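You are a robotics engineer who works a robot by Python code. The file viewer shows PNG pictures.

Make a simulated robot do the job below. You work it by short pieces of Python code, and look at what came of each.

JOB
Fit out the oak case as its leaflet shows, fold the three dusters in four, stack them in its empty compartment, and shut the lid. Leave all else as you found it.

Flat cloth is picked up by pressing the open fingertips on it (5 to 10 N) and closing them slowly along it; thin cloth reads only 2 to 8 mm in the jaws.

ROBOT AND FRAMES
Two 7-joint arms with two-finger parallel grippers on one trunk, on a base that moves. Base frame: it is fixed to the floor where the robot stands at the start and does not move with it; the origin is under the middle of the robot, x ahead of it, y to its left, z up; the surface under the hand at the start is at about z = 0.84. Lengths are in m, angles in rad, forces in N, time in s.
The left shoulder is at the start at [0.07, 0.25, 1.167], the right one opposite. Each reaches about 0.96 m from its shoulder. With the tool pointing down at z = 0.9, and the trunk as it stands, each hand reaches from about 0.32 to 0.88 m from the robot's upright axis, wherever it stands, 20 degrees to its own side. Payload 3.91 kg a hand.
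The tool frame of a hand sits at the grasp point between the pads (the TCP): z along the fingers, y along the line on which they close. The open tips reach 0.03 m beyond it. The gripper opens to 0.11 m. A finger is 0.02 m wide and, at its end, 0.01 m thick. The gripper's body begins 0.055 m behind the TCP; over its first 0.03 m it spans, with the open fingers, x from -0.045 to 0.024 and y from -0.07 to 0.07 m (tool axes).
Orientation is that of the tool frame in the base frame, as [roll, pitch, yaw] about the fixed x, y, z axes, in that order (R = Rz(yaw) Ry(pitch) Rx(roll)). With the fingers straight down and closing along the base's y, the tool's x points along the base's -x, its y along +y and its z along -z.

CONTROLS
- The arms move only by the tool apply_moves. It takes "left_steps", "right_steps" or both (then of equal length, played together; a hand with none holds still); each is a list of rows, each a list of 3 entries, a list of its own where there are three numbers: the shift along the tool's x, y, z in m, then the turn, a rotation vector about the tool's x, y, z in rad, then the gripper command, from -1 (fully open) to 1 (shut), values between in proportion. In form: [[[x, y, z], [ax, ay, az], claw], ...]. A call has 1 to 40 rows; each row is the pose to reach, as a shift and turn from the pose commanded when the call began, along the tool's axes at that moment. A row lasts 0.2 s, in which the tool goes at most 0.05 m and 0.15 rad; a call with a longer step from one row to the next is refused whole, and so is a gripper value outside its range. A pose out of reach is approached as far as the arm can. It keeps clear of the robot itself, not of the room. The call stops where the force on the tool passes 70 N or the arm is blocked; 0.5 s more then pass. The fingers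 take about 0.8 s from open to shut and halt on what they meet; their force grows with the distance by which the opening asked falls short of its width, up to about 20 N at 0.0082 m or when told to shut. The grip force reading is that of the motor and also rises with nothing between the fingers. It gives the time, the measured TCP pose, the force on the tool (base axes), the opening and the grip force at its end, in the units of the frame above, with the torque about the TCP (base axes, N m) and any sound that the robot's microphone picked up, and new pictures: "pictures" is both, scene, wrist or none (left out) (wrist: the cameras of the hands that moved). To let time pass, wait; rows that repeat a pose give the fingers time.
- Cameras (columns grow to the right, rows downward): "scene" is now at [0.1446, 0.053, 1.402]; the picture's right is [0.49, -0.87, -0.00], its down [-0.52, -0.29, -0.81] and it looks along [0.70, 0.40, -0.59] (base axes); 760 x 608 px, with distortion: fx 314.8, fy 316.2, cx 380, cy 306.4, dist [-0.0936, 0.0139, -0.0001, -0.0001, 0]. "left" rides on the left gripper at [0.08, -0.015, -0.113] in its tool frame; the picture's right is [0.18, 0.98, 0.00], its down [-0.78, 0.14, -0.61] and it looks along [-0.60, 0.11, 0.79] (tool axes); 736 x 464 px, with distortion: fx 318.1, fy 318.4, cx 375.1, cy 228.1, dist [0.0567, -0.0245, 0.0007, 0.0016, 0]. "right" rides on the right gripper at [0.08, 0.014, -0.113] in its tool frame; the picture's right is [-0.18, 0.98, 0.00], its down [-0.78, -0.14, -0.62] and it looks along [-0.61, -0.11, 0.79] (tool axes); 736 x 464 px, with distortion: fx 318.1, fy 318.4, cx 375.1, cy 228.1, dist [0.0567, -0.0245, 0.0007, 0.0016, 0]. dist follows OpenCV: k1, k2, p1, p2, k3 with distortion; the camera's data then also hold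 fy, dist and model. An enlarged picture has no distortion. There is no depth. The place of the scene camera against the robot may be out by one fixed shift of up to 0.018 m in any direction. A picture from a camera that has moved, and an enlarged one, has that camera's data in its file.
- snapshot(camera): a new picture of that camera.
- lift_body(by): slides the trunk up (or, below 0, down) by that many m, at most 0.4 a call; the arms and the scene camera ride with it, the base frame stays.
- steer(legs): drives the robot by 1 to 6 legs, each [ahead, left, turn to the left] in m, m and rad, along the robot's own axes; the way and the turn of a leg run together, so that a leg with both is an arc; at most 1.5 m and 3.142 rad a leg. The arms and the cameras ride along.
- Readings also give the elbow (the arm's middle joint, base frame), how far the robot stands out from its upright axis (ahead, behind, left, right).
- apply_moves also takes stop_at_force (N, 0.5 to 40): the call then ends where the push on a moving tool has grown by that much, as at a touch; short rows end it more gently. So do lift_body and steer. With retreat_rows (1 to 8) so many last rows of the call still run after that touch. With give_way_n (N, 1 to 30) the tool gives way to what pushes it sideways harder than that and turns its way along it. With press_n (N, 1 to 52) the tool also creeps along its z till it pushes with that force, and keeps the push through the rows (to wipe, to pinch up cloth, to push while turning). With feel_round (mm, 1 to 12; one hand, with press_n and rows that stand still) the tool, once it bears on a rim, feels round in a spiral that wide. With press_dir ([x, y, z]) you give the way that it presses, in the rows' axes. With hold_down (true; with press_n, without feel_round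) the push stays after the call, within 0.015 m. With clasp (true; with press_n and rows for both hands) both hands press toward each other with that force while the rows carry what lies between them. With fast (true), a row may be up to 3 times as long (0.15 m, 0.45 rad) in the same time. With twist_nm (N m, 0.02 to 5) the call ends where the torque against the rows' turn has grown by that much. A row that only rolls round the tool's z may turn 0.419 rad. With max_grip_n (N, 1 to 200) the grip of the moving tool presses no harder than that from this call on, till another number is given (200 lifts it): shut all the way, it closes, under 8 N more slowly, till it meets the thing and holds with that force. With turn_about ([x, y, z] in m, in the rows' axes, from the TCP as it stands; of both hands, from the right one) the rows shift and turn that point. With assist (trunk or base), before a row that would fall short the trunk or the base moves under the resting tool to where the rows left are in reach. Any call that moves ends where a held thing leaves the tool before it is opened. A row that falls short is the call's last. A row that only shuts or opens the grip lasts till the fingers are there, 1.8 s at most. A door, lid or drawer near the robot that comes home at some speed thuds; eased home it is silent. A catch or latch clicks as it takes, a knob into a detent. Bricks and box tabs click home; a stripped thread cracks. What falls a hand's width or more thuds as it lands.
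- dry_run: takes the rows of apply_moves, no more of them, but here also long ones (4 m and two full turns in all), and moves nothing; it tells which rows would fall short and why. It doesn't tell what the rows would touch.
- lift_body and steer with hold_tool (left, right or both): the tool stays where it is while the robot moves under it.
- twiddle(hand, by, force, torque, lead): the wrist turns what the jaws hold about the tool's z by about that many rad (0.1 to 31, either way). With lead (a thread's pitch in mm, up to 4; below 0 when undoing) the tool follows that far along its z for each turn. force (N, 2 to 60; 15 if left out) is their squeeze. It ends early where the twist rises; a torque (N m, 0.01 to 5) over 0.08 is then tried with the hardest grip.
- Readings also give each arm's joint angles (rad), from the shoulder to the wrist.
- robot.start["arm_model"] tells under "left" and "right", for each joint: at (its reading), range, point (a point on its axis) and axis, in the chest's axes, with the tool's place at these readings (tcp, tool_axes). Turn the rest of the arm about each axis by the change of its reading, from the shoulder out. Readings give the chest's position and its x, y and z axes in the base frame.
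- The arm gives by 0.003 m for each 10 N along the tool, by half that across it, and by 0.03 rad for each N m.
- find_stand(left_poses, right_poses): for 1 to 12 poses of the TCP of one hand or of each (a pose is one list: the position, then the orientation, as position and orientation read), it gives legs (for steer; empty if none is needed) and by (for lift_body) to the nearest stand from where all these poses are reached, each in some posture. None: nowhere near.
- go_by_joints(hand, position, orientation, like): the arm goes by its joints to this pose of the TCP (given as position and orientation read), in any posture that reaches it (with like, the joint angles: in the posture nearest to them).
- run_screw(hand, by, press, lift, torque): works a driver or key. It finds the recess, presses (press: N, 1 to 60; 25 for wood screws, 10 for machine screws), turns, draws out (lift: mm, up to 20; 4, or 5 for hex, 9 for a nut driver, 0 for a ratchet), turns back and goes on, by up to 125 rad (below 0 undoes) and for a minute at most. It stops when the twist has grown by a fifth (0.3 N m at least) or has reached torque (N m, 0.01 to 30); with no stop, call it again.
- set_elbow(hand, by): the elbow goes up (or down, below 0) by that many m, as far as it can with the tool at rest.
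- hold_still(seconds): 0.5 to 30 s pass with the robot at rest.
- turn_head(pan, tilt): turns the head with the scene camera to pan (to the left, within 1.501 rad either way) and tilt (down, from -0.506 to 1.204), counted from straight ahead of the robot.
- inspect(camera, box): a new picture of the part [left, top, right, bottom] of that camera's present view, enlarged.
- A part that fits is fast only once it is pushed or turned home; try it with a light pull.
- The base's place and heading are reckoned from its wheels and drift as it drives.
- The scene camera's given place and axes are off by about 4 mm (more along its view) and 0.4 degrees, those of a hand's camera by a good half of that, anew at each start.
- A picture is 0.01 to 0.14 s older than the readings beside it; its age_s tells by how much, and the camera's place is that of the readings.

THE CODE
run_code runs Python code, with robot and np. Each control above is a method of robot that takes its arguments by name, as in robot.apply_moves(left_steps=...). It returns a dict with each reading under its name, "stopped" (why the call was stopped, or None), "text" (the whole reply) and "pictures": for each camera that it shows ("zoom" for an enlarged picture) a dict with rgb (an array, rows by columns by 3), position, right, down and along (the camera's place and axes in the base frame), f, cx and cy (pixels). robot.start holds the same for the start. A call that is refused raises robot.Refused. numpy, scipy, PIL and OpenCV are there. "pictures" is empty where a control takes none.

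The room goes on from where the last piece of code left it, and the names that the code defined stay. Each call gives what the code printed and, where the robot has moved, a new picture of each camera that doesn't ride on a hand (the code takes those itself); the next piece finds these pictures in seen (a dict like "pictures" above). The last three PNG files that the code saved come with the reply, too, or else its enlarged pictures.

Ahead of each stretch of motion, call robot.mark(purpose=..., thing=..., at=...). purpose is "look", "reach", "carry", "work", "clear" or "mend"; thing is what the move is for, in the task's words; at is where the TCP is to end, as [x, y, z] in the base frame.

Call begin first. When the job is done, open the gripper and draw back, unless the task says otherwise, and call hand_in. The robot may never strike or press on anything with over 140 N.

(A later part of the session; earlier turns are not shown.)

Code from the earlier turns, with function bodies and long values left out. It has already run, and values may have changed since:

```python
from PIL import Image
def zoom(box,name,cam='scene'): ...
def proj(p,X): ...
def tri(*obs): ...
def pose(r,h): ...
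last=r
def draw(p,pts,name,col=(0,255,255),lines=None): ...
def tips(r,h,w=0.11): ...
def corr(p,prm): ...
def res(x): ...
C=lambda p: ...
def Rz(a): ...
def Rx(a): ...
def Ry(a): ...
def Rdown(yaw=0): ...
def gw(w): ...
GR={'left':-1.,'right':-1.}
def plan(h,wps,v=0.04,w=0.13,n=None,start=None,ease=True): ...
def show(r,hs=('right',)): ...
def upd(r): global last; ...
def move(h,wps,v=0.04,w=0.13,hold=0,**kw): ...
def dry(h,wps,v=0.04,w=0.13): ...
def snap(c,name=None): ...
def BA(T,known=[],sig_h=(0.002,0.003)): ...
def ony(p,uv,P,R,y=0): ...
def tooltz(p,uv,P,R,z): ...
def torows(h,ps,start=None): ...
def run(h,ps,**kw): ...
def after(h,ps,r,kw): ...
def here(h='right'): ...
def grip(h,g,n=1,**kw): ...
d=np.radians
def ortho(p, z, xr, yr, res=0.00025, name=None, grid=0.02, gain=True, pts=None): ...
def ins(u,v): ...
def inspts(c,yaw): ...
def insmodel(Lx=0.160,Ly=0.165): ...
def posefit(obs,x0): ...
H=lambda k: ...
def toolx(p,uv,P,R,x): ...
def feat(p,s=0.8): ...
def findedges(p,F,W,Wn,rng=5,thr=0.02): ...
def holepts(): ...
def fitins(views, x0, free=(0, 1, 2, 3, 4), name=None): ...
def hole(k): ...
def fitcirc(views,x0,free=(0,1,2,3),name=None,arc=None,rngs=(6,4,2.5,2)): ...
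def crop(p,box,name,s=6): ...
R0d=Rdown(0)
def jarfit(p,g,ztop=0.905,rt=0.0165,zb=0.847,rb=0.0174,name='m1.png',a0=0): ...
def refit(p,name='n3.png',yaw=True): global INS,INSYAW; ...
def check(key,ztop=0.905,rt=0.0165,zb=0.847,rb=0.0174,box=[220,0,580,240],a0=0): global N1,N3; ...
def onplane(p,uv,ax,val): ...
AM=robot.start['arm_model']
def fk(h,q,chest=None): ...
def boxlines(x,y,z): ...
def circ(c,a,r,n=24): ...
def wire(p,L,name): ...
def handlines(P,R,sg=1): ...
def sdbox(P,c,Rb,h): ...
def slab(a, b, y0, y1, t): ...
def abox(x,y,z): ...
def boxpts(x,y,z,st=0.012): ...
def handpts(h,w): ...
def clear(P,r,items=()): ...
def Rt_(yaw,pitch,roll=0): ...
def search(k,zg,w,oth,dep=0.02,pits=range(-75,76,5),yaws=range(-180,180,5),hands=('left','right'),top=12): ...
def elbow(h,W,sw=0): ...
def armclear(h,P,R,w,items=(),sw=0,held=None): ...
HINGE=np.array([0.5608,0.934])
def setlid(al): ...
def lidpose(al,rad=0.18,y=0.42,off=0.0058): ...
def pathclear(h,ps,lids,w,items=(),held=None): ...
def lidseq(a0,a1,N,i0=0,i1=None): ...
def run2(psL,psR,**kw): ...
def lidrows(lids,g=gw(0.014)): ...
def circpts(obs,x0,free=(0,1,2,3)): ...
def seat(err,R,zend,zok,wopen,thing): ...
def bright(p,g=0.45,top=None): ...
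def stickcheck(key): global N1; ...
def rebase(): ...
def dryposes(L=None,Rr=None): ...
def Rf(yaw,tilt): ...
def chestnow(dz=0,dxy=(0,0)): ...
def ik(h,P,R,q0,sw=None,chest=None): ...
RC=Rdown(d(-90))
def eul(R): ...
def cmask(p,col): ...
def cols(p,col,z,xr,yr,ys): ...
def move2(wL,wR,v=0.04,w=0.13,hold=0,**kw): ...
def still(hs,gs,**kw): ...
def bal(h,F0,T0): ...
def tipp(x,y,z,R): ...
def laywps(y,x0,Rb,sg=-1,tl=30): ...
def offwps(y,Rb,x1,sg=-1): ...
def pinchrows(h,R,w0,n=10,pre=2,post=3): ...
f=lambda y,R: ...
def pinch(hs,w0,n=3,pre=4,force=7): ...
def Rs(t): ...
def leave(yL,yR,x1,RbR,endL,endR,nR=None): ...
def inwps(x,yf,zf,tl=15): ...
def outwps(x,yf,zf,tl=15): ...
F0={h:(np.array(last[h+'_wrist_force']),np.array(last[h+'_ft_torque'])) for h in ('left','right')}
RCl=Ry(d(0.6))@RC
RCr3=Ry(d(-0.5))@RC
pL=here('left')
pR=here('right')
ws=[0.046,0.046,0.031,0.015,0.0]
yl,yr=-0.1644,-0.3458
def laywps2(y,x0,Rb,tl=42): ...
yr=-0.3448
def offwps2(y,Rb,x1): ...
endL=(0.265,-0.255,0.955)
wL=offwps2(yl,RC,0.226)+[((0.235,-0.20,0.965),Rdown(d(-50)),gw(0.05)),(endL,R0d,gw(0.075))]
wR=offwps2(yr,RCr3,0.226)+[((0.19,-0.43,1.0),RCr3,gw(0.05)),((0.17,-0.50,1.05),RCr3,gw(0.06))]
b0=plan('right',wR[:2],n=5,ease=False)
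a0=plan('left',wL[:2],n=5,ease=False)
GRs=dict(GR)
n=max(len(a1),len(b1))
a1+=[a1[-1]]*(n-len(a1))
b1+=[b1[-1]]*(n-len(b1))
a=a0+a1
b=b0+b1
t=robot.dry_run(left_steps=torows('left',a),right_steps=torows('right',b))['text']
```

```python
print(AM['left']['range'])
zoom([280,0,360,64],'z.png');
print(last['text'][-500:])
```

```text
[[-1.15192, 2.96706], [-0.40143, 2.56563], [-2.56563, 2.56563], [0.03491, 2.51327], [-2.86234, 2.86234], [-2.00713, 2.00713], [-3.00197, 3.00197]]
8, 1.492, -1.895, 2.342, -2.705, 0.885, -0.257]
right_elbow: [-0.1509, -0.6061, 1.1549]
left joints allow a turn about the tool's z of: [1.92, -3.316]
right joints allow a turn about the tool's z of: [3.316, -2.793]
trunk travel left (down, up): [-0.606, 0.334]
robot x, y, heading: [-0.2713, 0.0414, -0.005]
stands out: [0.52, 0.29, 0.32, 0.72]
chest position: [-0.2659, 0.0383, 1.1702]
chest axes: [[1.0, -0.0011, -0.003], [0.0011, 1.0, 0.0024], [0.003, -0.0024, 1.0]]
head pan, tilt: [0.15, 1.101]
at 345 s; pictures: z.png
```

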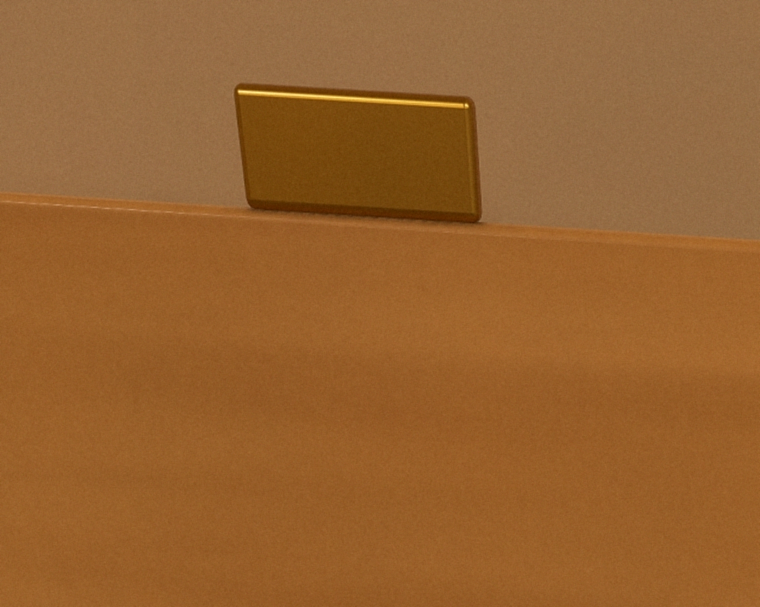

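```python
def tabpose(al,phi,y=0.28,dep=0.014,rad=0.209,off=0.0058,sh=0.0):
    a=d(al);u=np.array([-np.cos(a),0,np.sin(a)]);n=np.array([np.sin(a),0,np.cos(a)])
    E=np.array([HINGE[0],y,HINGE[1]])+u*rad+n*off
    R=Ry(d(-phi))@RC
    return E-R[:,2]*(0.03-dep)+R[:,1]*sh,R
phi_=lambda al:np.interp(al,[0,45,90,105],[55,35,8,0])
q0=np.array(last['left_joint angles'])
for dx,dy in [(0.10,0),(0.13,0),(0.16,0),(0.13,-0.04)]:
    ch=chestnow(dxy=(dx,dy));print('base',dx,dy);q=q0.copy()
    tests=[('strip',np.array([0.265,-0.255,0.873]),R0d),('stripup',np.array([0.265,-0.255,1.0]),R0d),('out',np.array([0.465,0.52,1.03]),R0d),('in',np.array([0.465,0.34,0.92]),Rs(20))]
    tests+=[('lid%d'%al,*tabpose(al,phi_(al))) for al in (105,90,60,30,0)]
    for nm,P,R in tests:
        q,e,el=ik('left',P,R,q,sw=1.15 if P[2]<1.05 else 1.25,chest=ch)
        print('  ',nm,round(e,4),q.round(2),el.round(2))
```

```text
base 0.1 0
   strip 0.024 [ 1.51 -0.4  -1.8   1.2   1.59 -1.33  1.61] [0.26 0.11 1.14]
   stripup 0.0 [ 1.51 -0.4  -1.45  1.23  1.46 -1.68  1.61] [0.26 0.11 1.15]
   out 0.0 [ 1.43  1.05 -1.24  1.41  1.47 -1.77  0.34] [0.12 0.62 1.15]
   in 0.0 [ 1.5   0.73 -1.66  1.58  1.29 -1.7   0.86] [0.21 0.54 1.15]
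   lid105 0.0 [ 1.77  0.32 -1.47  0.68  1.57 -1.82 -1.2 ] [0.28 0.39 1.25]
   lid90 0.0 [ 1.79  0.56 -1.48  1.18  1.58 -1.72 -0.94] [0.24 0.48 1.25]
   lid60 0.0 [ 1.86  0.88 -1.59  1.87  1.43 -1.46 -0.56] [0.16 0.58 1.25]
   lid30 0.0 [ 1.96  1.03 -1.93  2.32  0.98 -1.24 -0.15] [0.11 0.62 1.25]
   lid0 0.0 [ 1.49  1.08 -1.91  2.44  0.24 -1.3   0.1 ] [0.1  0.63 1.15]
base 0.13 0
   strip 0.0267 [ 1.5  -0.4  -1.8   1.28  1.57 -1.33  1.69] [0.29 0.11 1.14]
   stripup 0.0 [ 1.51 -0.4  -1.46  1.3   1.48 -1.68  1.69] [0.29 0.11 1.15]
   out 0.0 [ 1.41  1.12 -1.23  1.52  1.5  -1.77  0.38] [0.12 0.64 1.15]
   in 0.0 [ 1.5   0.78 -1.66  1.7   1.29 -1.71  0.92] [0.23 0.55 1.15]
   lid105 0.0 [ 1.78  0.42 -1.49  0.9   1.62 -1.81 -1.08] [0.29 0.43 1.25]
   lid90 0.0 [ 1.8   0.62 -1.48  1.32  1.61 -1.72 -0.86] [0.26 0.5  1.25]
   lid60 0.0 [ 1.87  0.92 -1.59  1.97  1.43 -1.48 -0.51] [0.18 0.59 1.25]
   lid30 0.0 [ 1.98  1.07 -1.94  2.4   0.97 -1.27 -0.11] [0.13 0.63 1.25]
   lid0 0.0017 [ 1.49  1.1  -1.95  2.51  0.19 -1.35  0.13] [0.13 0.63 1.15]
base 0.16 0
   strip 0.0383 [ 1.5  -0.4  -1.79  1.36  1.54 -1.33  1.77] [0.32 0.11 1.14]
   stripup 0.0092 [ 1.51 -0.4  -1.47  1.38  1.49 -1.67  1.77] [0.32 0.11 1.15]
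   out 0.0 [ 1.39  1.19 -1.21  1.63  1.52 -1.76  0.42] [0.13 0.65 1.15]
   in 0.0 [ 1.5   0.83 -1.66  1.8   1.3  -1.73  0.98] [0.24 0.57 1.15]
   lid105 0.0 [ 1.78  0.51 -1.5   1.08  1.66 -1.81 -0.98] [0.31 0.46 1.25]
   lid90 0.0 [ 1.81  0.68 -1.48  1.45  1.63 -1.73 -0.79] [0.27 0.52 1.25]
   lid60 0.0 [ 1.89  0.96 -1.58  2.06  1.45 -1.5  -0.46] [0.19 0.6  1.25]
   lid30 0.0 [ 2.    1.09 -1.95  2.49  0.96 -1.31 -0.07] [0.15 0.63 1.25]
   lid0 0.2468 [ 1.49  1.09 -1.88  2.51  0.4  -1.39  0.07] [0.16 0.63 1.15]
base 0.13 -0.04
   strip 0.0 [ 1.53 -0.32 -1.81  1.41  1.57 -1.33  1.73] [0.3  0.1  1.15]
   stripup 0.0 [ 1.51 -0.29 -1.46  1.45  1.5  -1.68  1.74] [0.31 0.11 1.15]
   out 0.0 [ 1.4   1.15 -1.21  1.45  1.48 -1.77  0.29] [0.11 0.6  1.15]
   in 0.0 [ 1.49  0.86 -1.65  1.69  1.27 -1.7   0.84] [0.21 0.54 1.15]
   lid105 0.0 [ 1.78  0.48 -1.5   0.9   1.62 -1.81 -1.14] [0.29 0.41 1.25]
   lid90 0.0 [ 1.81  0.68 -1.5   1.32  1.61 -1.72 -0.93] [0.24 0.48 1.25]
   lid60 0.0 [ 1.91  1.   -1.64  1.97  1.46 -1.44 -0.6 ] [0.15 0.57 1.25]
   lid30 0.0 [ 2.09  1.18 -2.07  2.4   0.98 -1.19 -0.21] [0.08 0.61 1.25]
   lid0 0.0 [ 1.45  1.26 -1.9   2.51  0.19 -1.22  0.04] [0.07 0.62 1.15]
at 345 s; pictures: none, as the robot has not moved
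```

```python
endL=(0.168,-0.215,0.96)
wL=offwps2(yl,RC,0.226)+[((0.175,-0.19,0.962),Rdown(d(-50)),gw(0.05)),(endL,R0d,gw(0.075))]
wR=offwps2(yr,RCr3,0.226)+[((0.16,-0.42,1.0),RCr3,gw(0.05)),((0.12,-0.47,1.05),RCr3,gw(0.06))]
b0=plan('right',wR[:2],n=5,ease=False);a0=plan('left',wL[:2],n=5,ease=False)
GRs=dict(GR);GR['left']=a0[-1][2];GR['right']=b0[-1][2]
a1=plan('left',wL[2:],start=a0[-1][:2]);b1=plan('right',wR[2:],start=b0[-1][:2],v=0.035)
GR.update(GRs)
n=max(len(a1),len(b1));a1+=[a1[-1]]*(n-len(a1));b1+=[b1[-1]]*(n-len(b1))
a=a0+a1;b=b0+b1
t=robot.dry_run(left_steps=torows('left',a),right_steps=torows('right',b))['text'];print(t,len(a))
if t.startswith('every'):
    robot.mark(purpose='clear',thing='purple duster: let go of the crease',at=list(endL))
    run2(a,b)
    robot.mark(purpose='reach',thing='purple duster: stand for the second fold and the lid',at=[0.268,-0.255,0.96])
    r=robot.steer(legs=[[0.10,-0.04,0.0]]);upd(r);show(last,('left','right'));print(last['text'][-330:])
    pl=snap('left','l.png'); ortho(pl,0.848,(0.14,0.40),(-0.43,-0.08),res=0.0005,name='o.png')
    zoom([440,200,680,392],'z.png')
    cols(pl,'purple',0.848,(0.14,0.40),(-0.43,-0.08),[-0.14,-0.2,-0.255,-0.3,-0.37])
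```

```text
every row is in reach 19
left t 348.9 P [ 0.1677 -0.2152  0.9594] rotv(deg,vs down) [-0.21  0.11 -0.09] F [0.3, -0.3, 0.4] T [0.03, 0.03, 0.01] w 0.0762 gf 0.0
   q [1.374, -0.295, -1.431, 1.375, 1.344, -1.719, 1.639] elbow [0.1709, 0.155, 1.1]
right t 348.9 P [ 0.1198 -0.4703  1.0492] rotv(deg,vs down) [  0.61  -0.34 -89.87] F [-1.4, 0.1, 0.5] T [-0.01, -0.18, -0.01] w 0.061 gf 0.1
   q [1.834, 1.67, -1.609, 2.117, -1.482, 1.763, -1.119] elbow [-0.2192, -0.6091, 1.165]
    ["left joints allow a turn about the tool's z of: [4.538, -1.396]", "right joints allow a turn about the tool's z of: [4.014, -1.745]"]
left t 350.8 P [ 0.2671 -0.2535  0.9594] rotv(deg,vs down) [-0.21 -0.    0.02] F [0.0, 0.0, 0.5] T [0.0, -0.01, 0.0] w 0.0762 gf 0.1
   q [1.374, -0.295, -1.431, 1.375, 1.344, -1.719, 1.637] elbow [0.27, 0.1168, 1.1001]
right t 350.8 P [ 0.2196 -0.5088  1.0494] rotv(deg,vs down) [  0.61  -0.34 -89.82] F [-1.4, -0.1, 0.5] T [0.03, -0.17, -0.01] w 0.061 gf 0.1
   q [1.834, 1.672, -1.609, 2.117, -1.48, 1.765, -1.117] elbow [-0.1192, -0.6491, 1.1649]
117]
right_elbow: [-0.1192, -0.6491, 1.1649]
trunk travel left (down, up): [-0.606, 0.334]
robot x, y, heading: [-0.168, 0.0037, 0.003]
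stands out: [0.51, 0.29, 0.32, 0.72]
chest position: [-0.1677, -0.0016, 1.1701]
chest axes: [[1.0, 0.0016, -0.0025], [-0.0016, 1.0, 0.0026], [0.0025, -0.0026, 1.0]]
head pan, tilt: [0.15, 1.101]
  y -0.14 x 0.206 0.323 mid 0.2645 len 0.117
  y -0.2 x 0.2075 0.3265 mid 0.267 len 0.119
  y -0.255 x 0.21 0.329 mid 0.2695 len 0.119
  y -0.3 x 0.2085 0.3245 mid 0.2665 len 0.116
  y -0.37 x 0.218 0.321 mid 0.2695 len 0.103
at 351 s; pictures: scene, l.png, o.png, z.png
```

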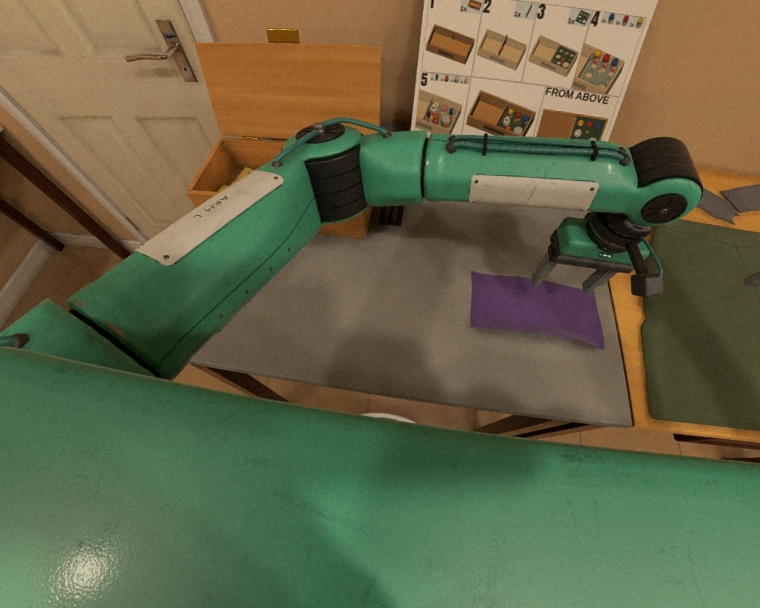

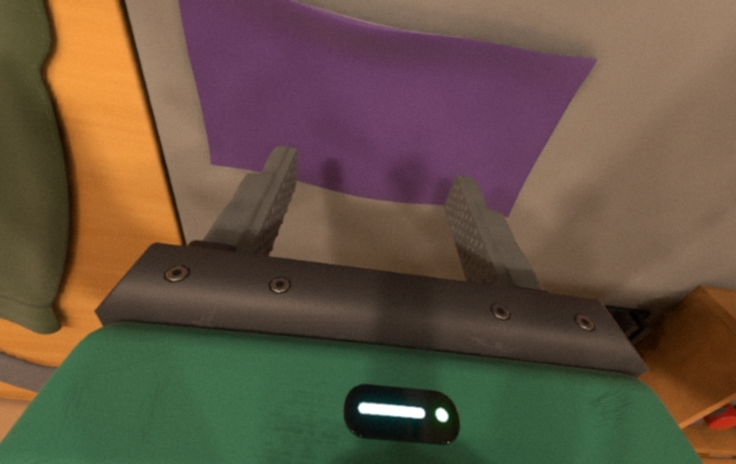

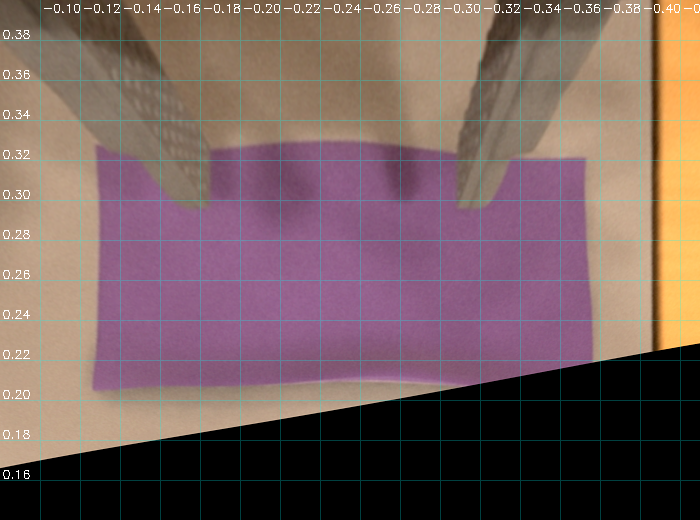

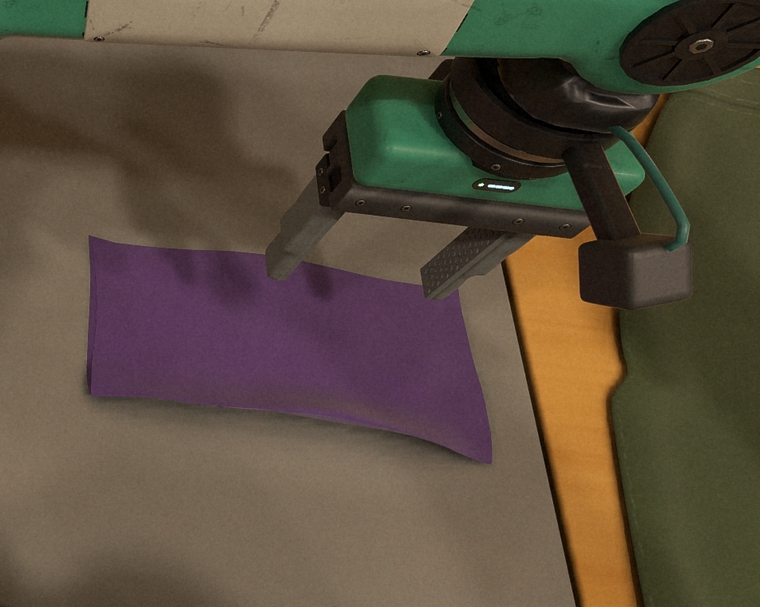

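```python
RL1=Rx(d(-0.2))@R0d
w=[((0.263,-0.2515,0.880),RL1,gw(0.074))]
t=dry('left',w+[((0.263,-0.2515,0.872),RL1,gw(0.074))],v=0.03)['text']
if t.startswith('every'):
    robot.mark(purpose='reach',thing='purple duster: middle of the strip',at=[0.263,-0.2515,0.874])
    move('left',w,v=0.03)
    F0['left']=(np.array(last['left_wrist_force']),np.array(last['left_ft_torque']))
    robot.mark(purpose='work',thing='purple duster: pinch both layers',at=[0.263,-0.2515,0.873])
    still(('left',),[gw(0.074)]*6,press_n=9)
    bal('left',*F0['left'])
```

```text
every row is in reach
left t 351.9 P [ 0.2637 -0.2518  0.8798] rotv(deg,vs down) [-0.09  0.11  0.02] F [0.5, 0.0, 0.3] T [0.0, 0.07, 0.0] w 0.0762 gf 0.0
   q [1.262, -0.283, -1.529, 1.356, 1.251, -1.625, 1.621] elbow [0.2599, 0.122, 1.0561]
    ["left joints allow a turn about the tool's z of: [4.538, -1.396]"]
left t 353.3 P [ 0.2626 -0.2522  0.8732] rotv(deg,vs down) [-0.09 -0.11 -0.09] F [-0.1, -0.2, 9.9] T [0.33, 0.02, 0.01] w 0.0741 gf 0.0
   q [1.251, -0.283, -1.536, 1.351, 1.241, -1.618, 1.618] elbow [0.2592, 0.1209, 1.0521]
    ["left joints allow a turn about the tool's z of: [4.538, -1.396]"]
left dF [-0.6 -0.2  9.6] centre of pressure x,y 0.0071 0.035
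at 353 s; pictures: scene
```

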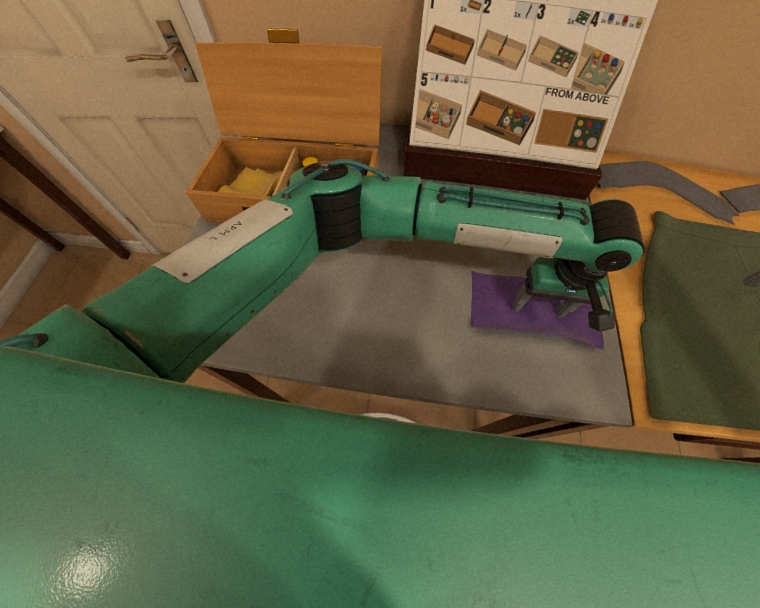

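```python
RL1=Rx(d(0.6))@R0d
pL=here('left')
run('left',[(pL,RL1,gw(0.074))]*3,press_n=9)
bal('left',*F0['left'])
```

```text
left t 354.1 P [ 0.2628 -0.2523  0.8732] rotv(deg,vs down) [ 0.09  0.11 -0.09] F [0.1, -0.9, 7.0] T [-0.12, 0.07, 0.0] w 0.0742 gf 0.1
   q [1.251, -0.286, -1.536, 1.346, 1.243, -1.621, 1.614] elbow [0.2578, 0.1201, 1.053]
    ["left joints allow a turn about the tool's z of: [4.538, -1.396]"]
left dF [-0.4 -0.9  6.7] centre of pressure x,y 0.0018 -0.0139
at 354 s; pictures: scene
```

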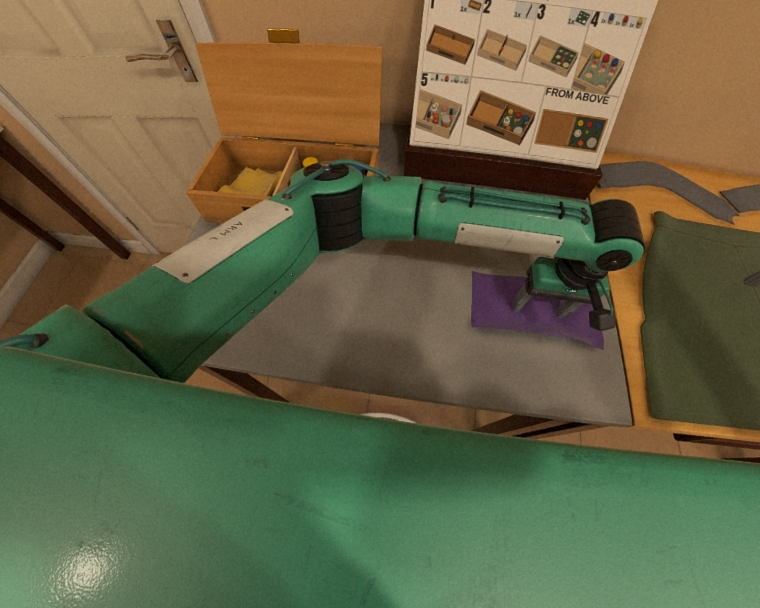

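```python
RL1=Rx(d(0.42))@R0d
pL=here('left')
run('left',[(pL,RL1,gw(w)) for w in np.linspace(0.074,0,8)],press_n=8.5)
still(('left',),[1.]*3,press_n=2)
pl=snap('left','l.png'); zoom([460,230,640,374],'z.png');
```

```text
left t 357.6 P [ 0.2627 -0.2524  0.8732] rotv(deg,vs down) [-0.02  0.11 -0.02] F [-0.1, -1.0, 9.9] T [0.02, 0.04, 0.0] w 0.0126 gf 19.0
   q [1.25, -0.284, -1.534, 1.347, 1.241, -1.623, 1.616] elbow [0.258, 0.1209, 1.052]
    ["left joints allow a turn about the tool's z of: [4.538, -1.396]"]
left t 358.5 P [ 0.2627 -0.2522  0.8734] rotv(deg,vs down) [0.09 0.23 0.09] F [0.6, -0.1, 3.2] T [0.06, 0.0, 0.0] w 0.0125 gf 18.3
   q [1.25, -0.284, -1.532, 1.347, 1.241, -1.625, 1.618] elbow [0.258, 0.1209, 1.052]
    ["left joints allow a turn about the tool's z of: [4.538, -1.396]"]
at 358 s; pictures: scene, l.png, z.png
```

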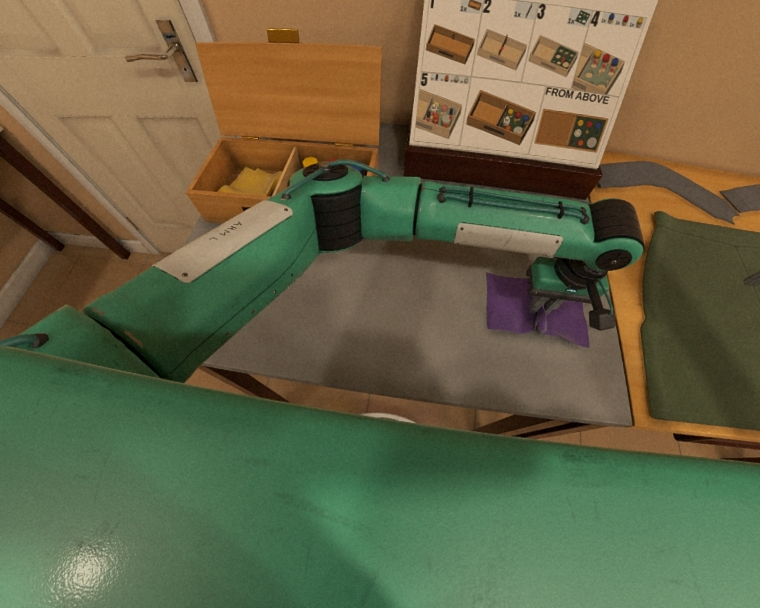

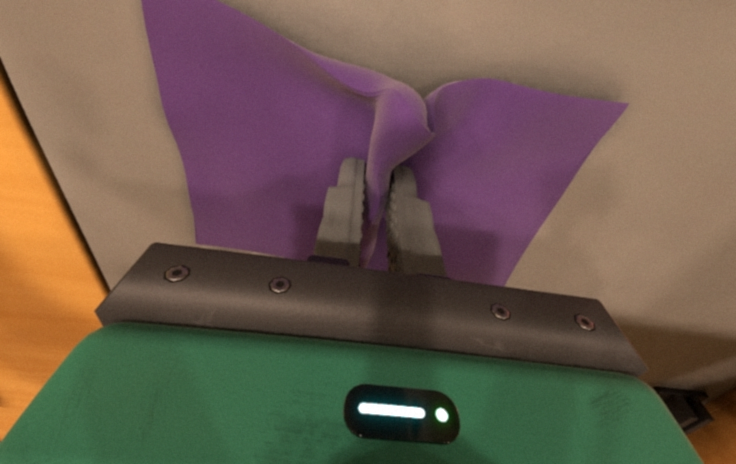

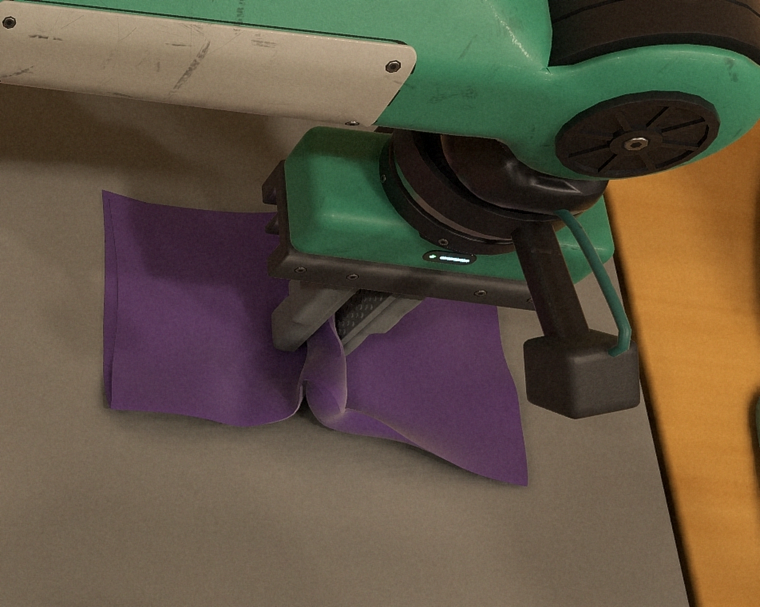

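```python
robot.mark(purpose='mend',thing='purple duster: jaws stalled on the ridge, close again',at=[0.263,-0.252,0.873])
still(('left',),[gw(0.022),gw(0.011),1.],press_n=5)
pl=snap('left','l.png'); zoom([460,230,640,374],'z.png');
```

```text
left t 364.6 P [ 0.2627 -0.2523  0.8734] rotv(deg,vs down) [0.32 0.   0.15] F [1.0, 0.4, 5.4] T [0.03, 0.03, 0.0] w 0.0032 gf 7.3
   q [1.248, -0.286, -1.532, 1.347, 1.237, -1.628, 1.618] elbow [0.2581, 0.12, 1.052]
    ["left joints allow a turn about the tool's z of: [4.538, -1.396]"]
at 365 s; pictures: scene, l.png, z.png
```

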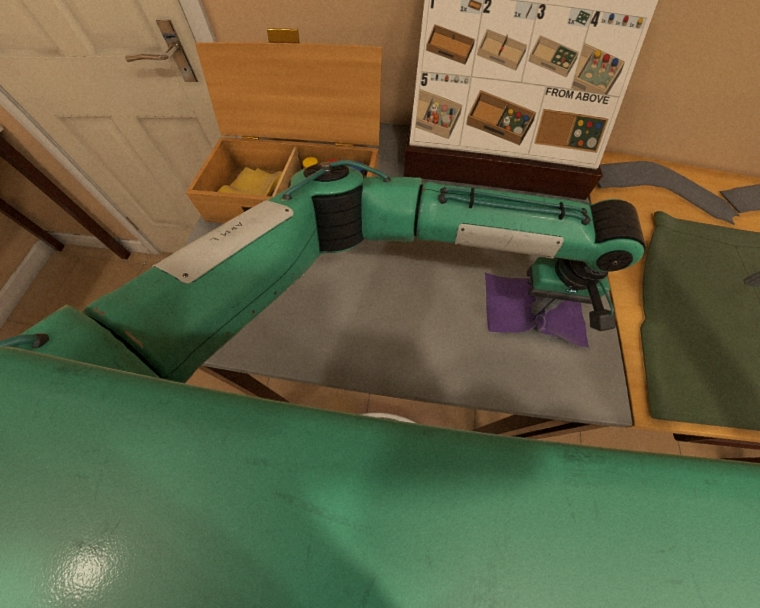

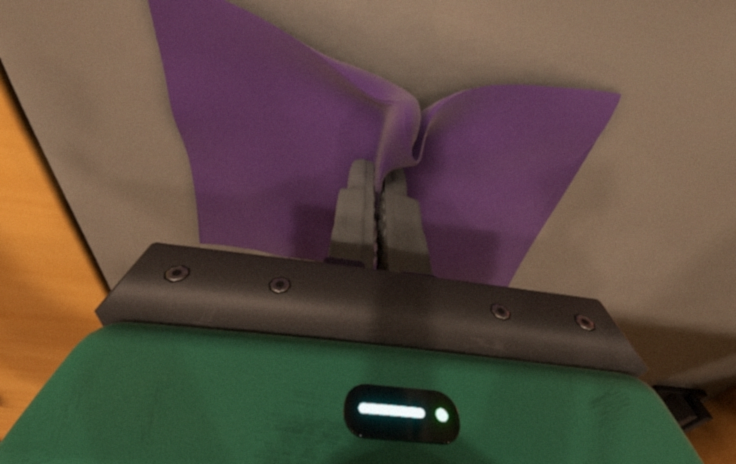

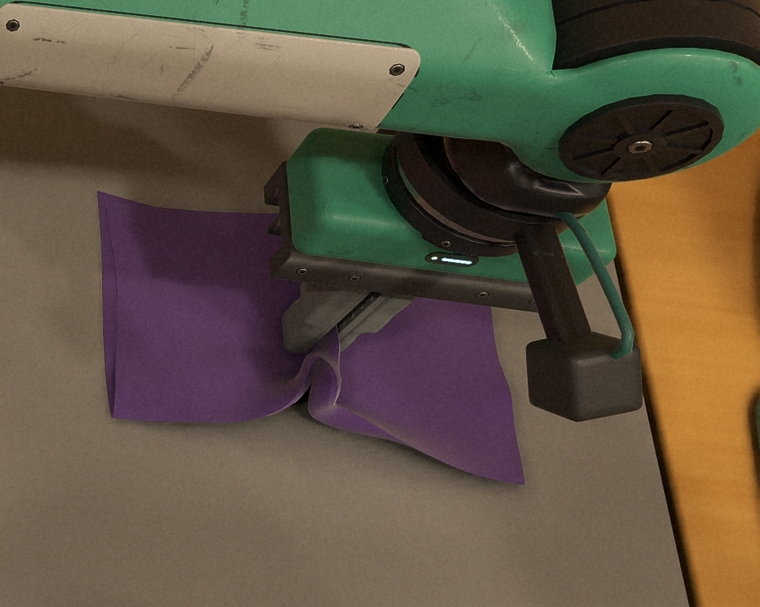

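```python
robot.mark(purpose='work',thing='purple duster: second fold, lift by the middle',at=[0.263,-0.25,1.0])
move('left',[((0.263,-0.252,0.912),R0d,1.)],v=0.013)
pl=snap('left','l.png'); zoom([460,230,640,374],'z.png');
```

```text
left t 365.7 P [ 0.2636 -0.2515  0.9108] rotv(deg,vs down) [-0.09 -0.    0.02] F [0.2, -0.4, 0.2] T [0.05, 0.02, 0.0] w 0.0029 gf 6.3
   q [1.29, -0.284, -1.477, 1.377, 1.267, -1.679, 1.63] elbow [0.2631, 0.1209, 1.067]
    ["left joints allow a turn about the tool's z of: [4.538, -1.396]"]
at 366 s; pictures: scene, l.png, z.png
```

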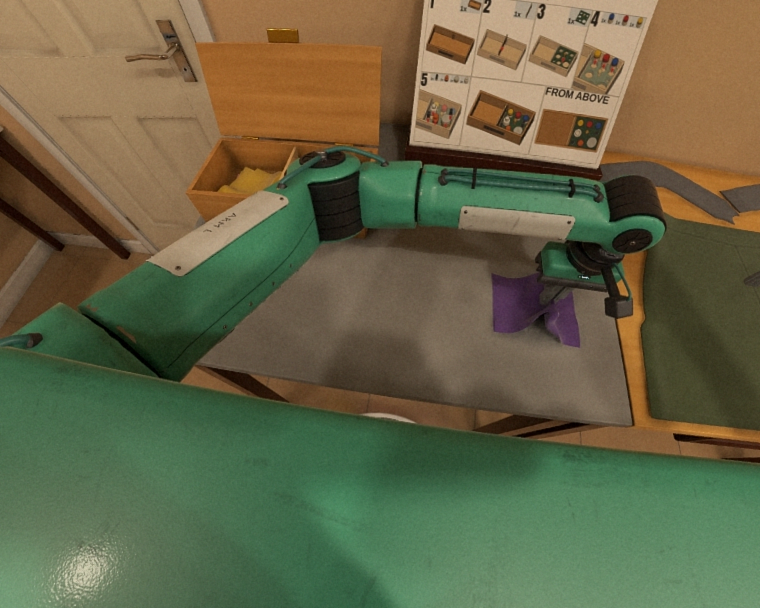

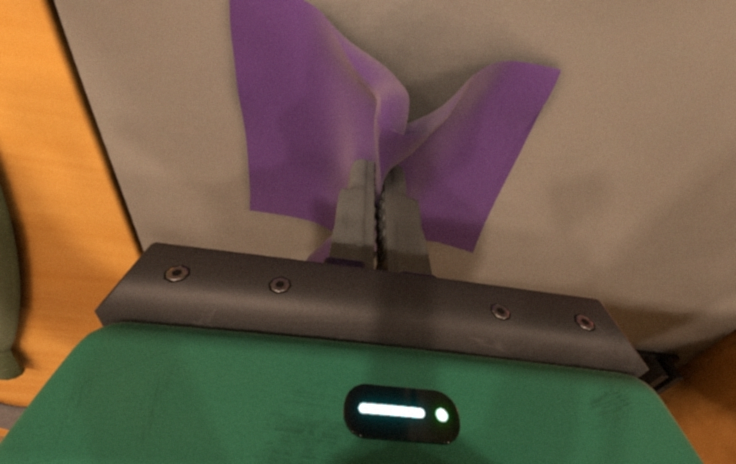

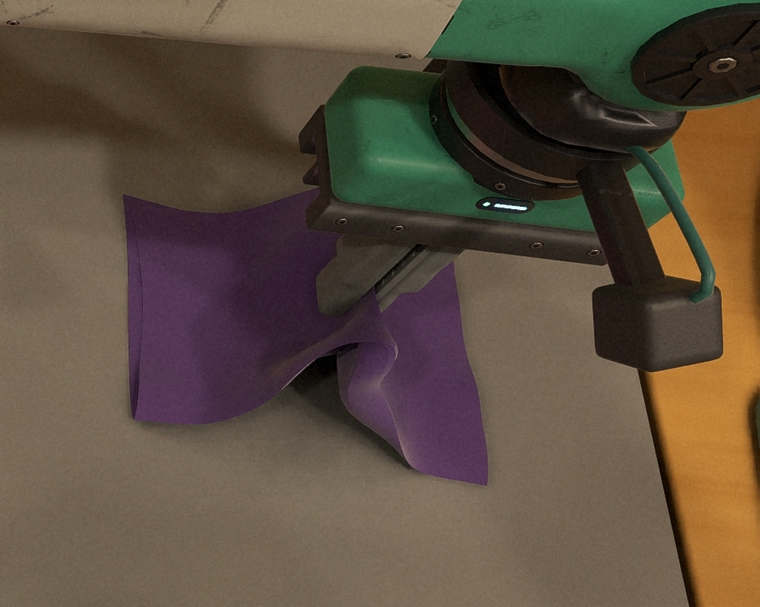

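```python
move('left',[((0.263,-0.249,0.97),R0d,1.),((0.263,-0.235,1.01),R0d,1.)],v=0.018)
pl=snap('left','l.png'); zoom([480,200,690,368],'z.png');
```

```text
left t 367.6 P [ 0.263  -0.2339  1.0095] rotv(deg,vs down) [-0.09 -0.    0.02] F [0.1, -0.2, -0.1] T [0.03, 0.01, 0.0] w 0.0029 gf 6.0
   q [1.515, -0.244, -1.436, 1.452, 1.496, -1.705, 1.686] elbow [0.2819, 0.1358, 1.152]
    ["left joints allow a turn about the tool's z of: [4.538, -1.396]"]
at 368 s; pictures: scene, l.png, z.png
```

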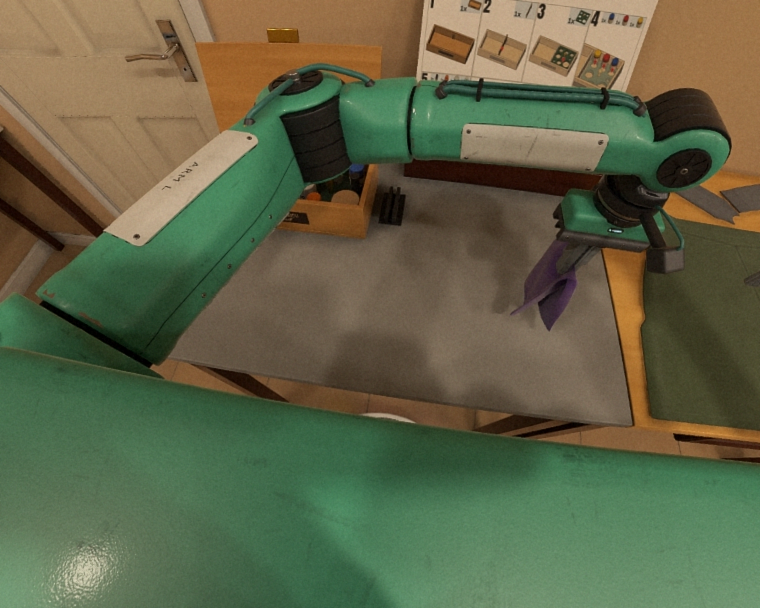

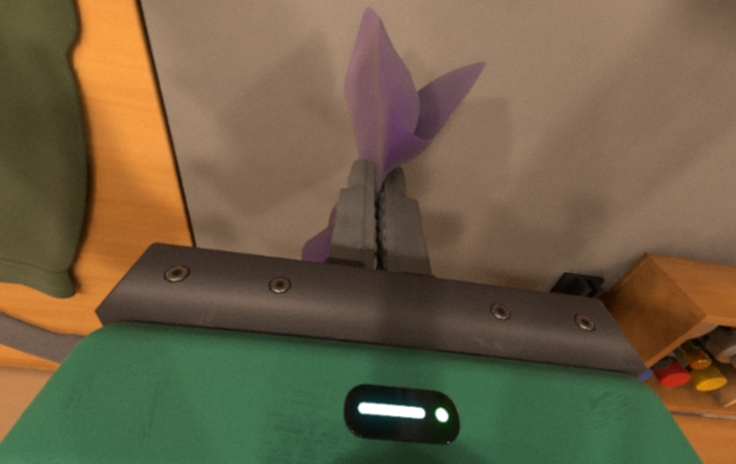

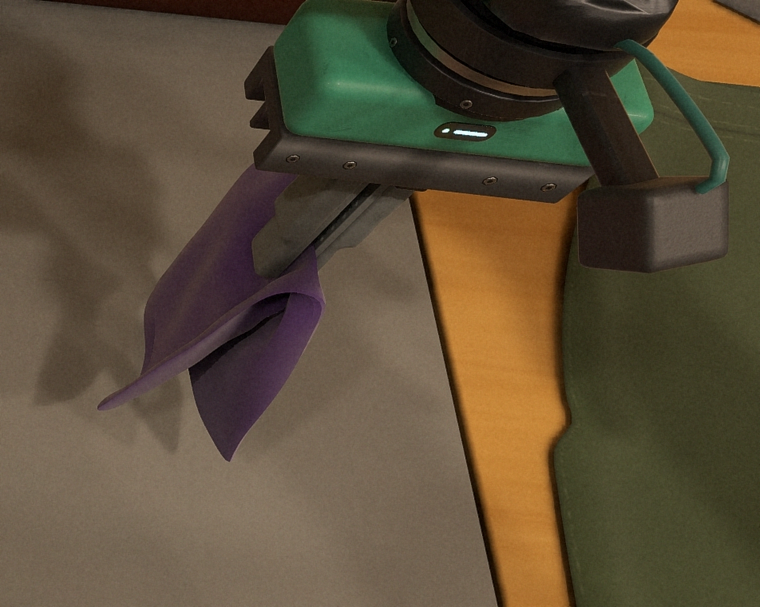

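```python
robot.mark(purpose='carry',thing='folded purple duster onto the stack',at=[0.465,0.342,0.925])
wC=[((0.265,0.02,1.05),R0d,1.),((0.29,0.30,1.075),R0d,1.),((0.365,0.485,1.075),R0d,1.),((0.445,0.525,1.048),R0d,1.),((0.465,0.515,1.026),R0d,1.)]
t=dry('left',wC,v=0.04)['text']
if t.startswith('every'):
    move('left',wC,v=0.04)
    pl=snap('left','l.png'); zoom([110,70,350,262],'z.png')
    ortho(pl,0.931,(0.34,0.62),(0.22,0.58),res=0.0006,name='o.png',pts=[(0.549,0.455),(0.549,0.287)])
```

```text
every row is in reach
left t 373.6 P [0.4658 0.5134 1.0233] rotv(deg,vs down) [-0.21  0.17  0.02] F [0.2, -0.4, 0.2] T [0.07, 0.03, 0.01] w 0.0029 gf 5.9
   q [1.457, 1.072, -1.283, 1.363, 1.48, -1.744, 0.274] elbow [0.106, 0.594, 1.1542]
    ["left joints allow a turn about the tool's z of: [3.142, -2.618]"]
at 374 s; pictures: scene, l.png, z.png, o.png
```

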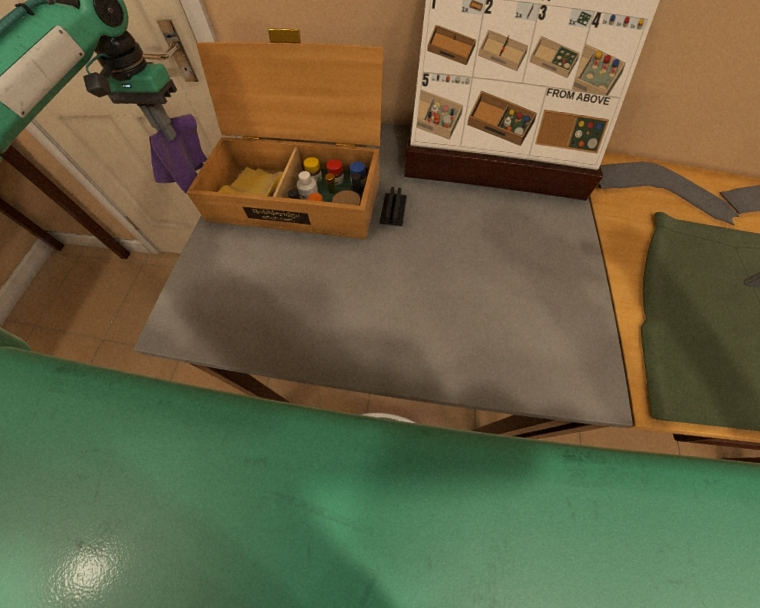

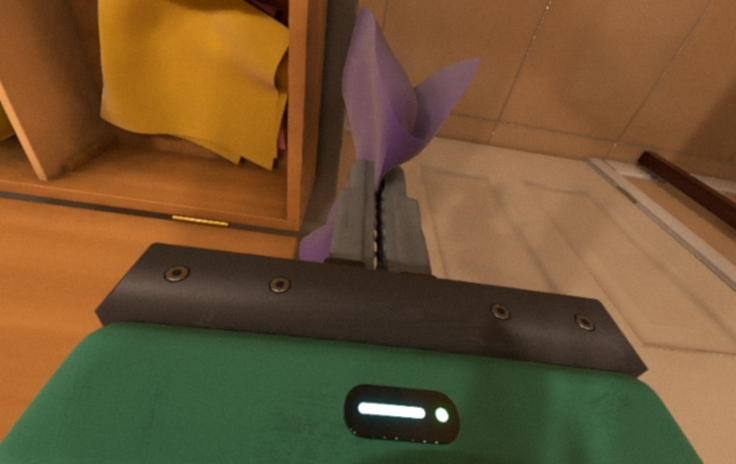

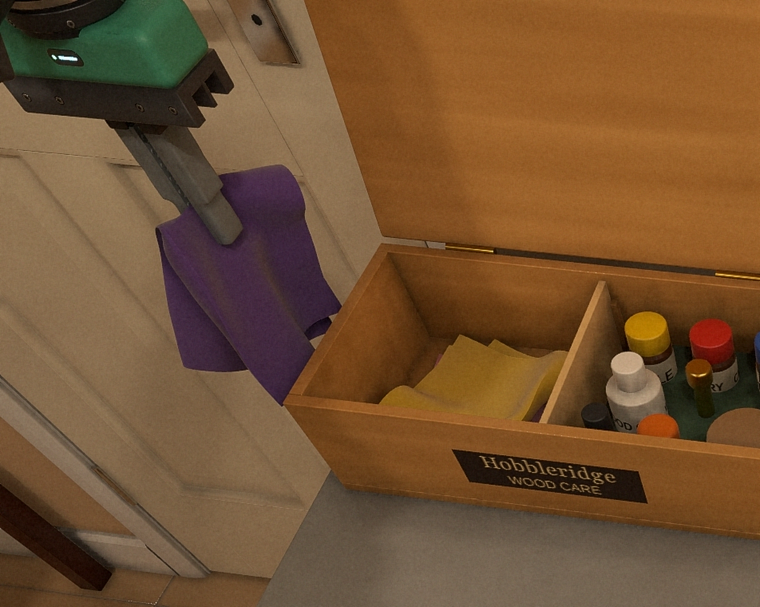

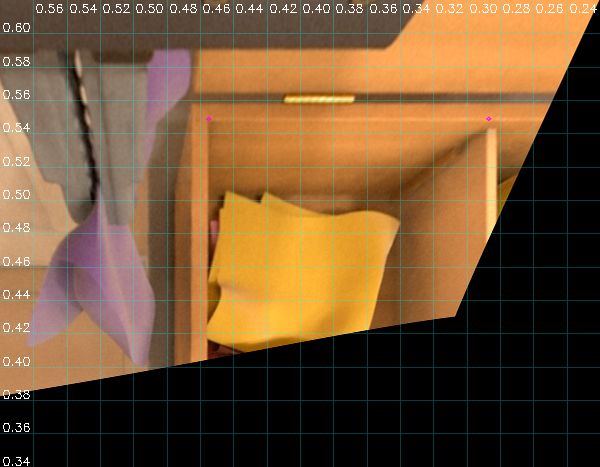

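```python
w=inwps(0.467,0.352,0.894,tl=24)
t=dry('left',w,v=0.02)['text']
if t.startswith('every'):
    move('left',w,v=0.02)
    pl=snap('left','l.png'); zoom([160,90,360,250],'z.png')
```

```text
every row is in reach
left t 377.8 P [0.4662 0.3404 0.9222] rotv(deg,vs down) [23.7   0.26 -0.15] F [1.2, -0.7, 0.7] T [0.02, 0.12, 0.11] w 0.0029 gf 6.0
   q [1.396, 0.775, -1.503, 1.587, 1.155, -1.817, 0.777] elbow [0.194, 0.5181, 1.1199]
    ["left joints allow a turn about the tool's z of: [3.84, -2.269]"]
at 378 s; pictures: scene, l.png, z.png
```

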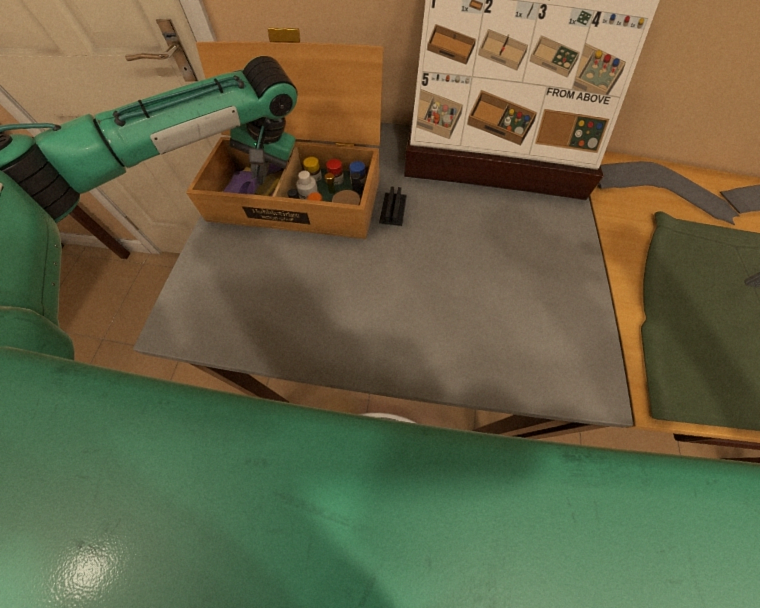

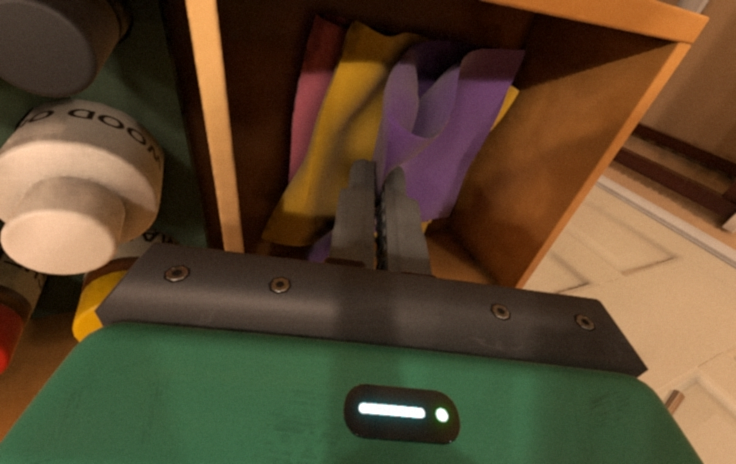

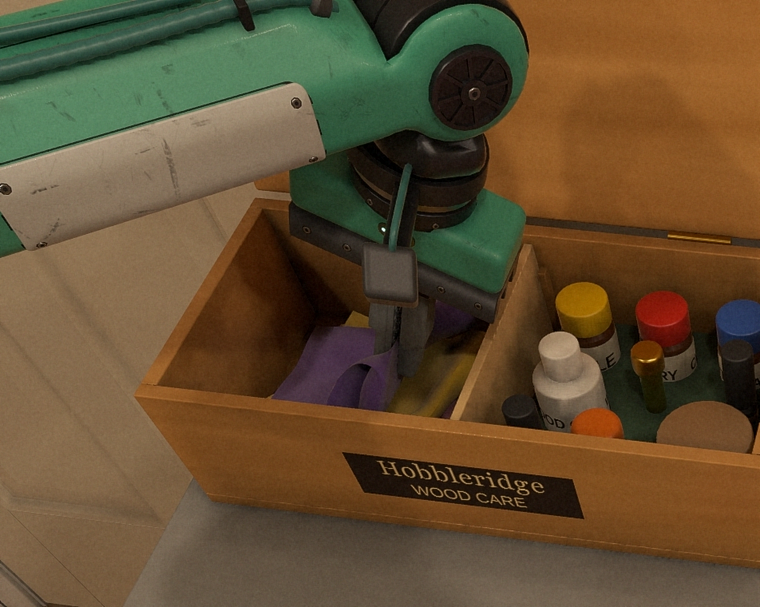

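```python
def gz(box,name,cam,g=0.7):
    p=zoom(box,name,cam=cam)
    im=np.array(p['rgb']).astype(float);im=np.clip((im/np.percentile(im,97))**g*255,0,255).astype(np.uint8);Image.fromarray(im).save(name);return p
pzl=gz([330,20,560,240],'zl.png','left');pz=gz([215,150,285,206],'z.png','scene')
```

```text
at 380 s; pictures: zl.png, z.png
```

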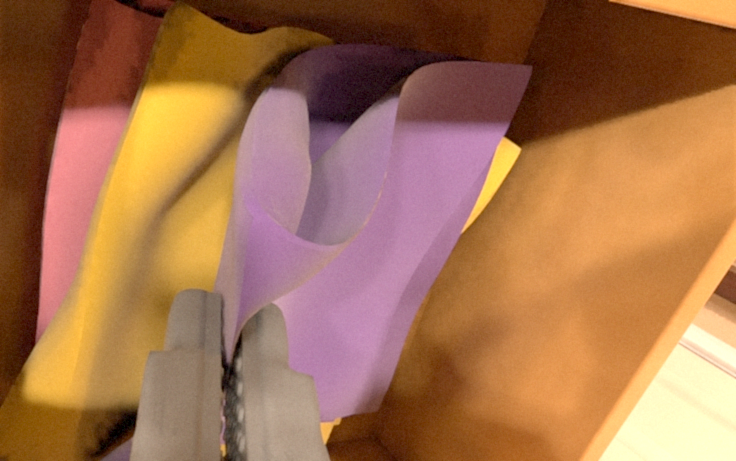

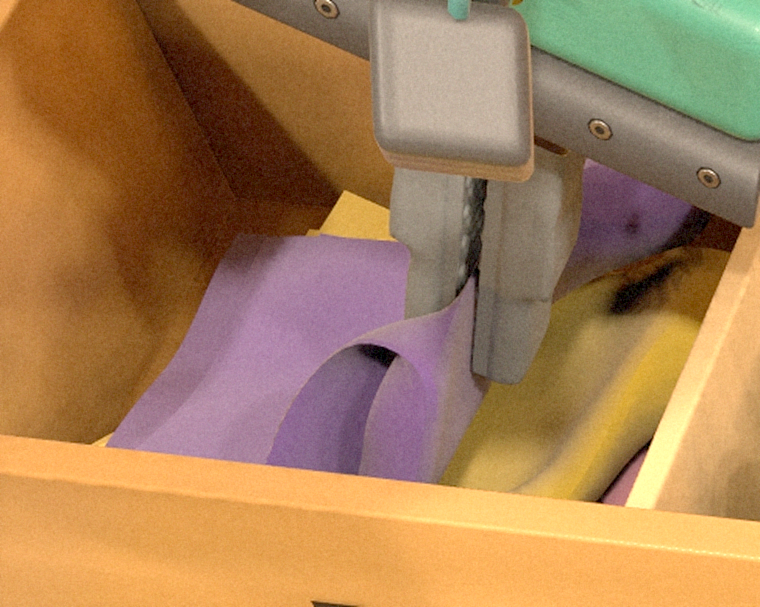

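```python
robot.mark(purpose='clear',thing='purple duster: let go on the stack',at=[0.457,0.365,1.02])
grip('left',gw(0.015))
x,yf,zf=0.467,0.352,0.894
w=[(tipp(x,yf-0.015,zf+0.005,Rs(21)),Rs(21),gw(0.016)),(tipp(x,yf-0.031,zf+0.02,Rs(14)),Rs(14),gw(0.016)),(tipp(x-0.003,yf-0.022,zf+0.065,Rs(5)),Rs(5),gw(0.025)),((x-0.01,0.36,1.02),R0d,gw(0.04))]
a0=plan('left',w[:2],v=0.011,ease=False); 
GRs=dict(GR);GR['left']=a0[-1][2]
a1=plan('left',w[2:],v=0.03,start=a0[-1][:2]);GR.update(GRs)
run('left',a0+a1)
pl=snap('left'); ortho(pl,0.882,(0.37,0.57),(0.27,0.48),res=0.0004,name='o.png')
pzl=gz([270,10,520,230],'zl.png','left',0.85);pz=gz([200,140,300,220],'z.png','scene')
```

```text
left t 380.3 P [0.466  0.3404 0.9218] rotv(deg,vs down) [23.81  0.04 -0.1 ] F [1.1, -0.3, 0.4] T [-0.01, 0.12, 0.1] w 0.0149 gf 0.1
   q [1.396, 0.777, -1.503, 1.588, 1.152, -1.815, 0.78] elbow [0.194, 0.5181, 1.1199]
    ["left joints allow a turn about the tool's z of: [3.84, -2.269]"]
left t 382.5 P [0.4574 0.3607 1.0199] rotv(deg,vs down) [-0.21 -0.17 -0.09] F [0.3, -0.5, 0.0] T [0.06, 0.02, 0.0] w 0.0398 gf 0.0
   q [1.436, 0.935, -1.272, 1.595, 1.494, -1.754, 0.637] elbow [0.15, 0.563, 1.143]
    ["left joints allow a turn about the tool's z of: [3.491, -2.269]"]
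at 382 s; pictures: scene, o.png, zl.png, z.png
```

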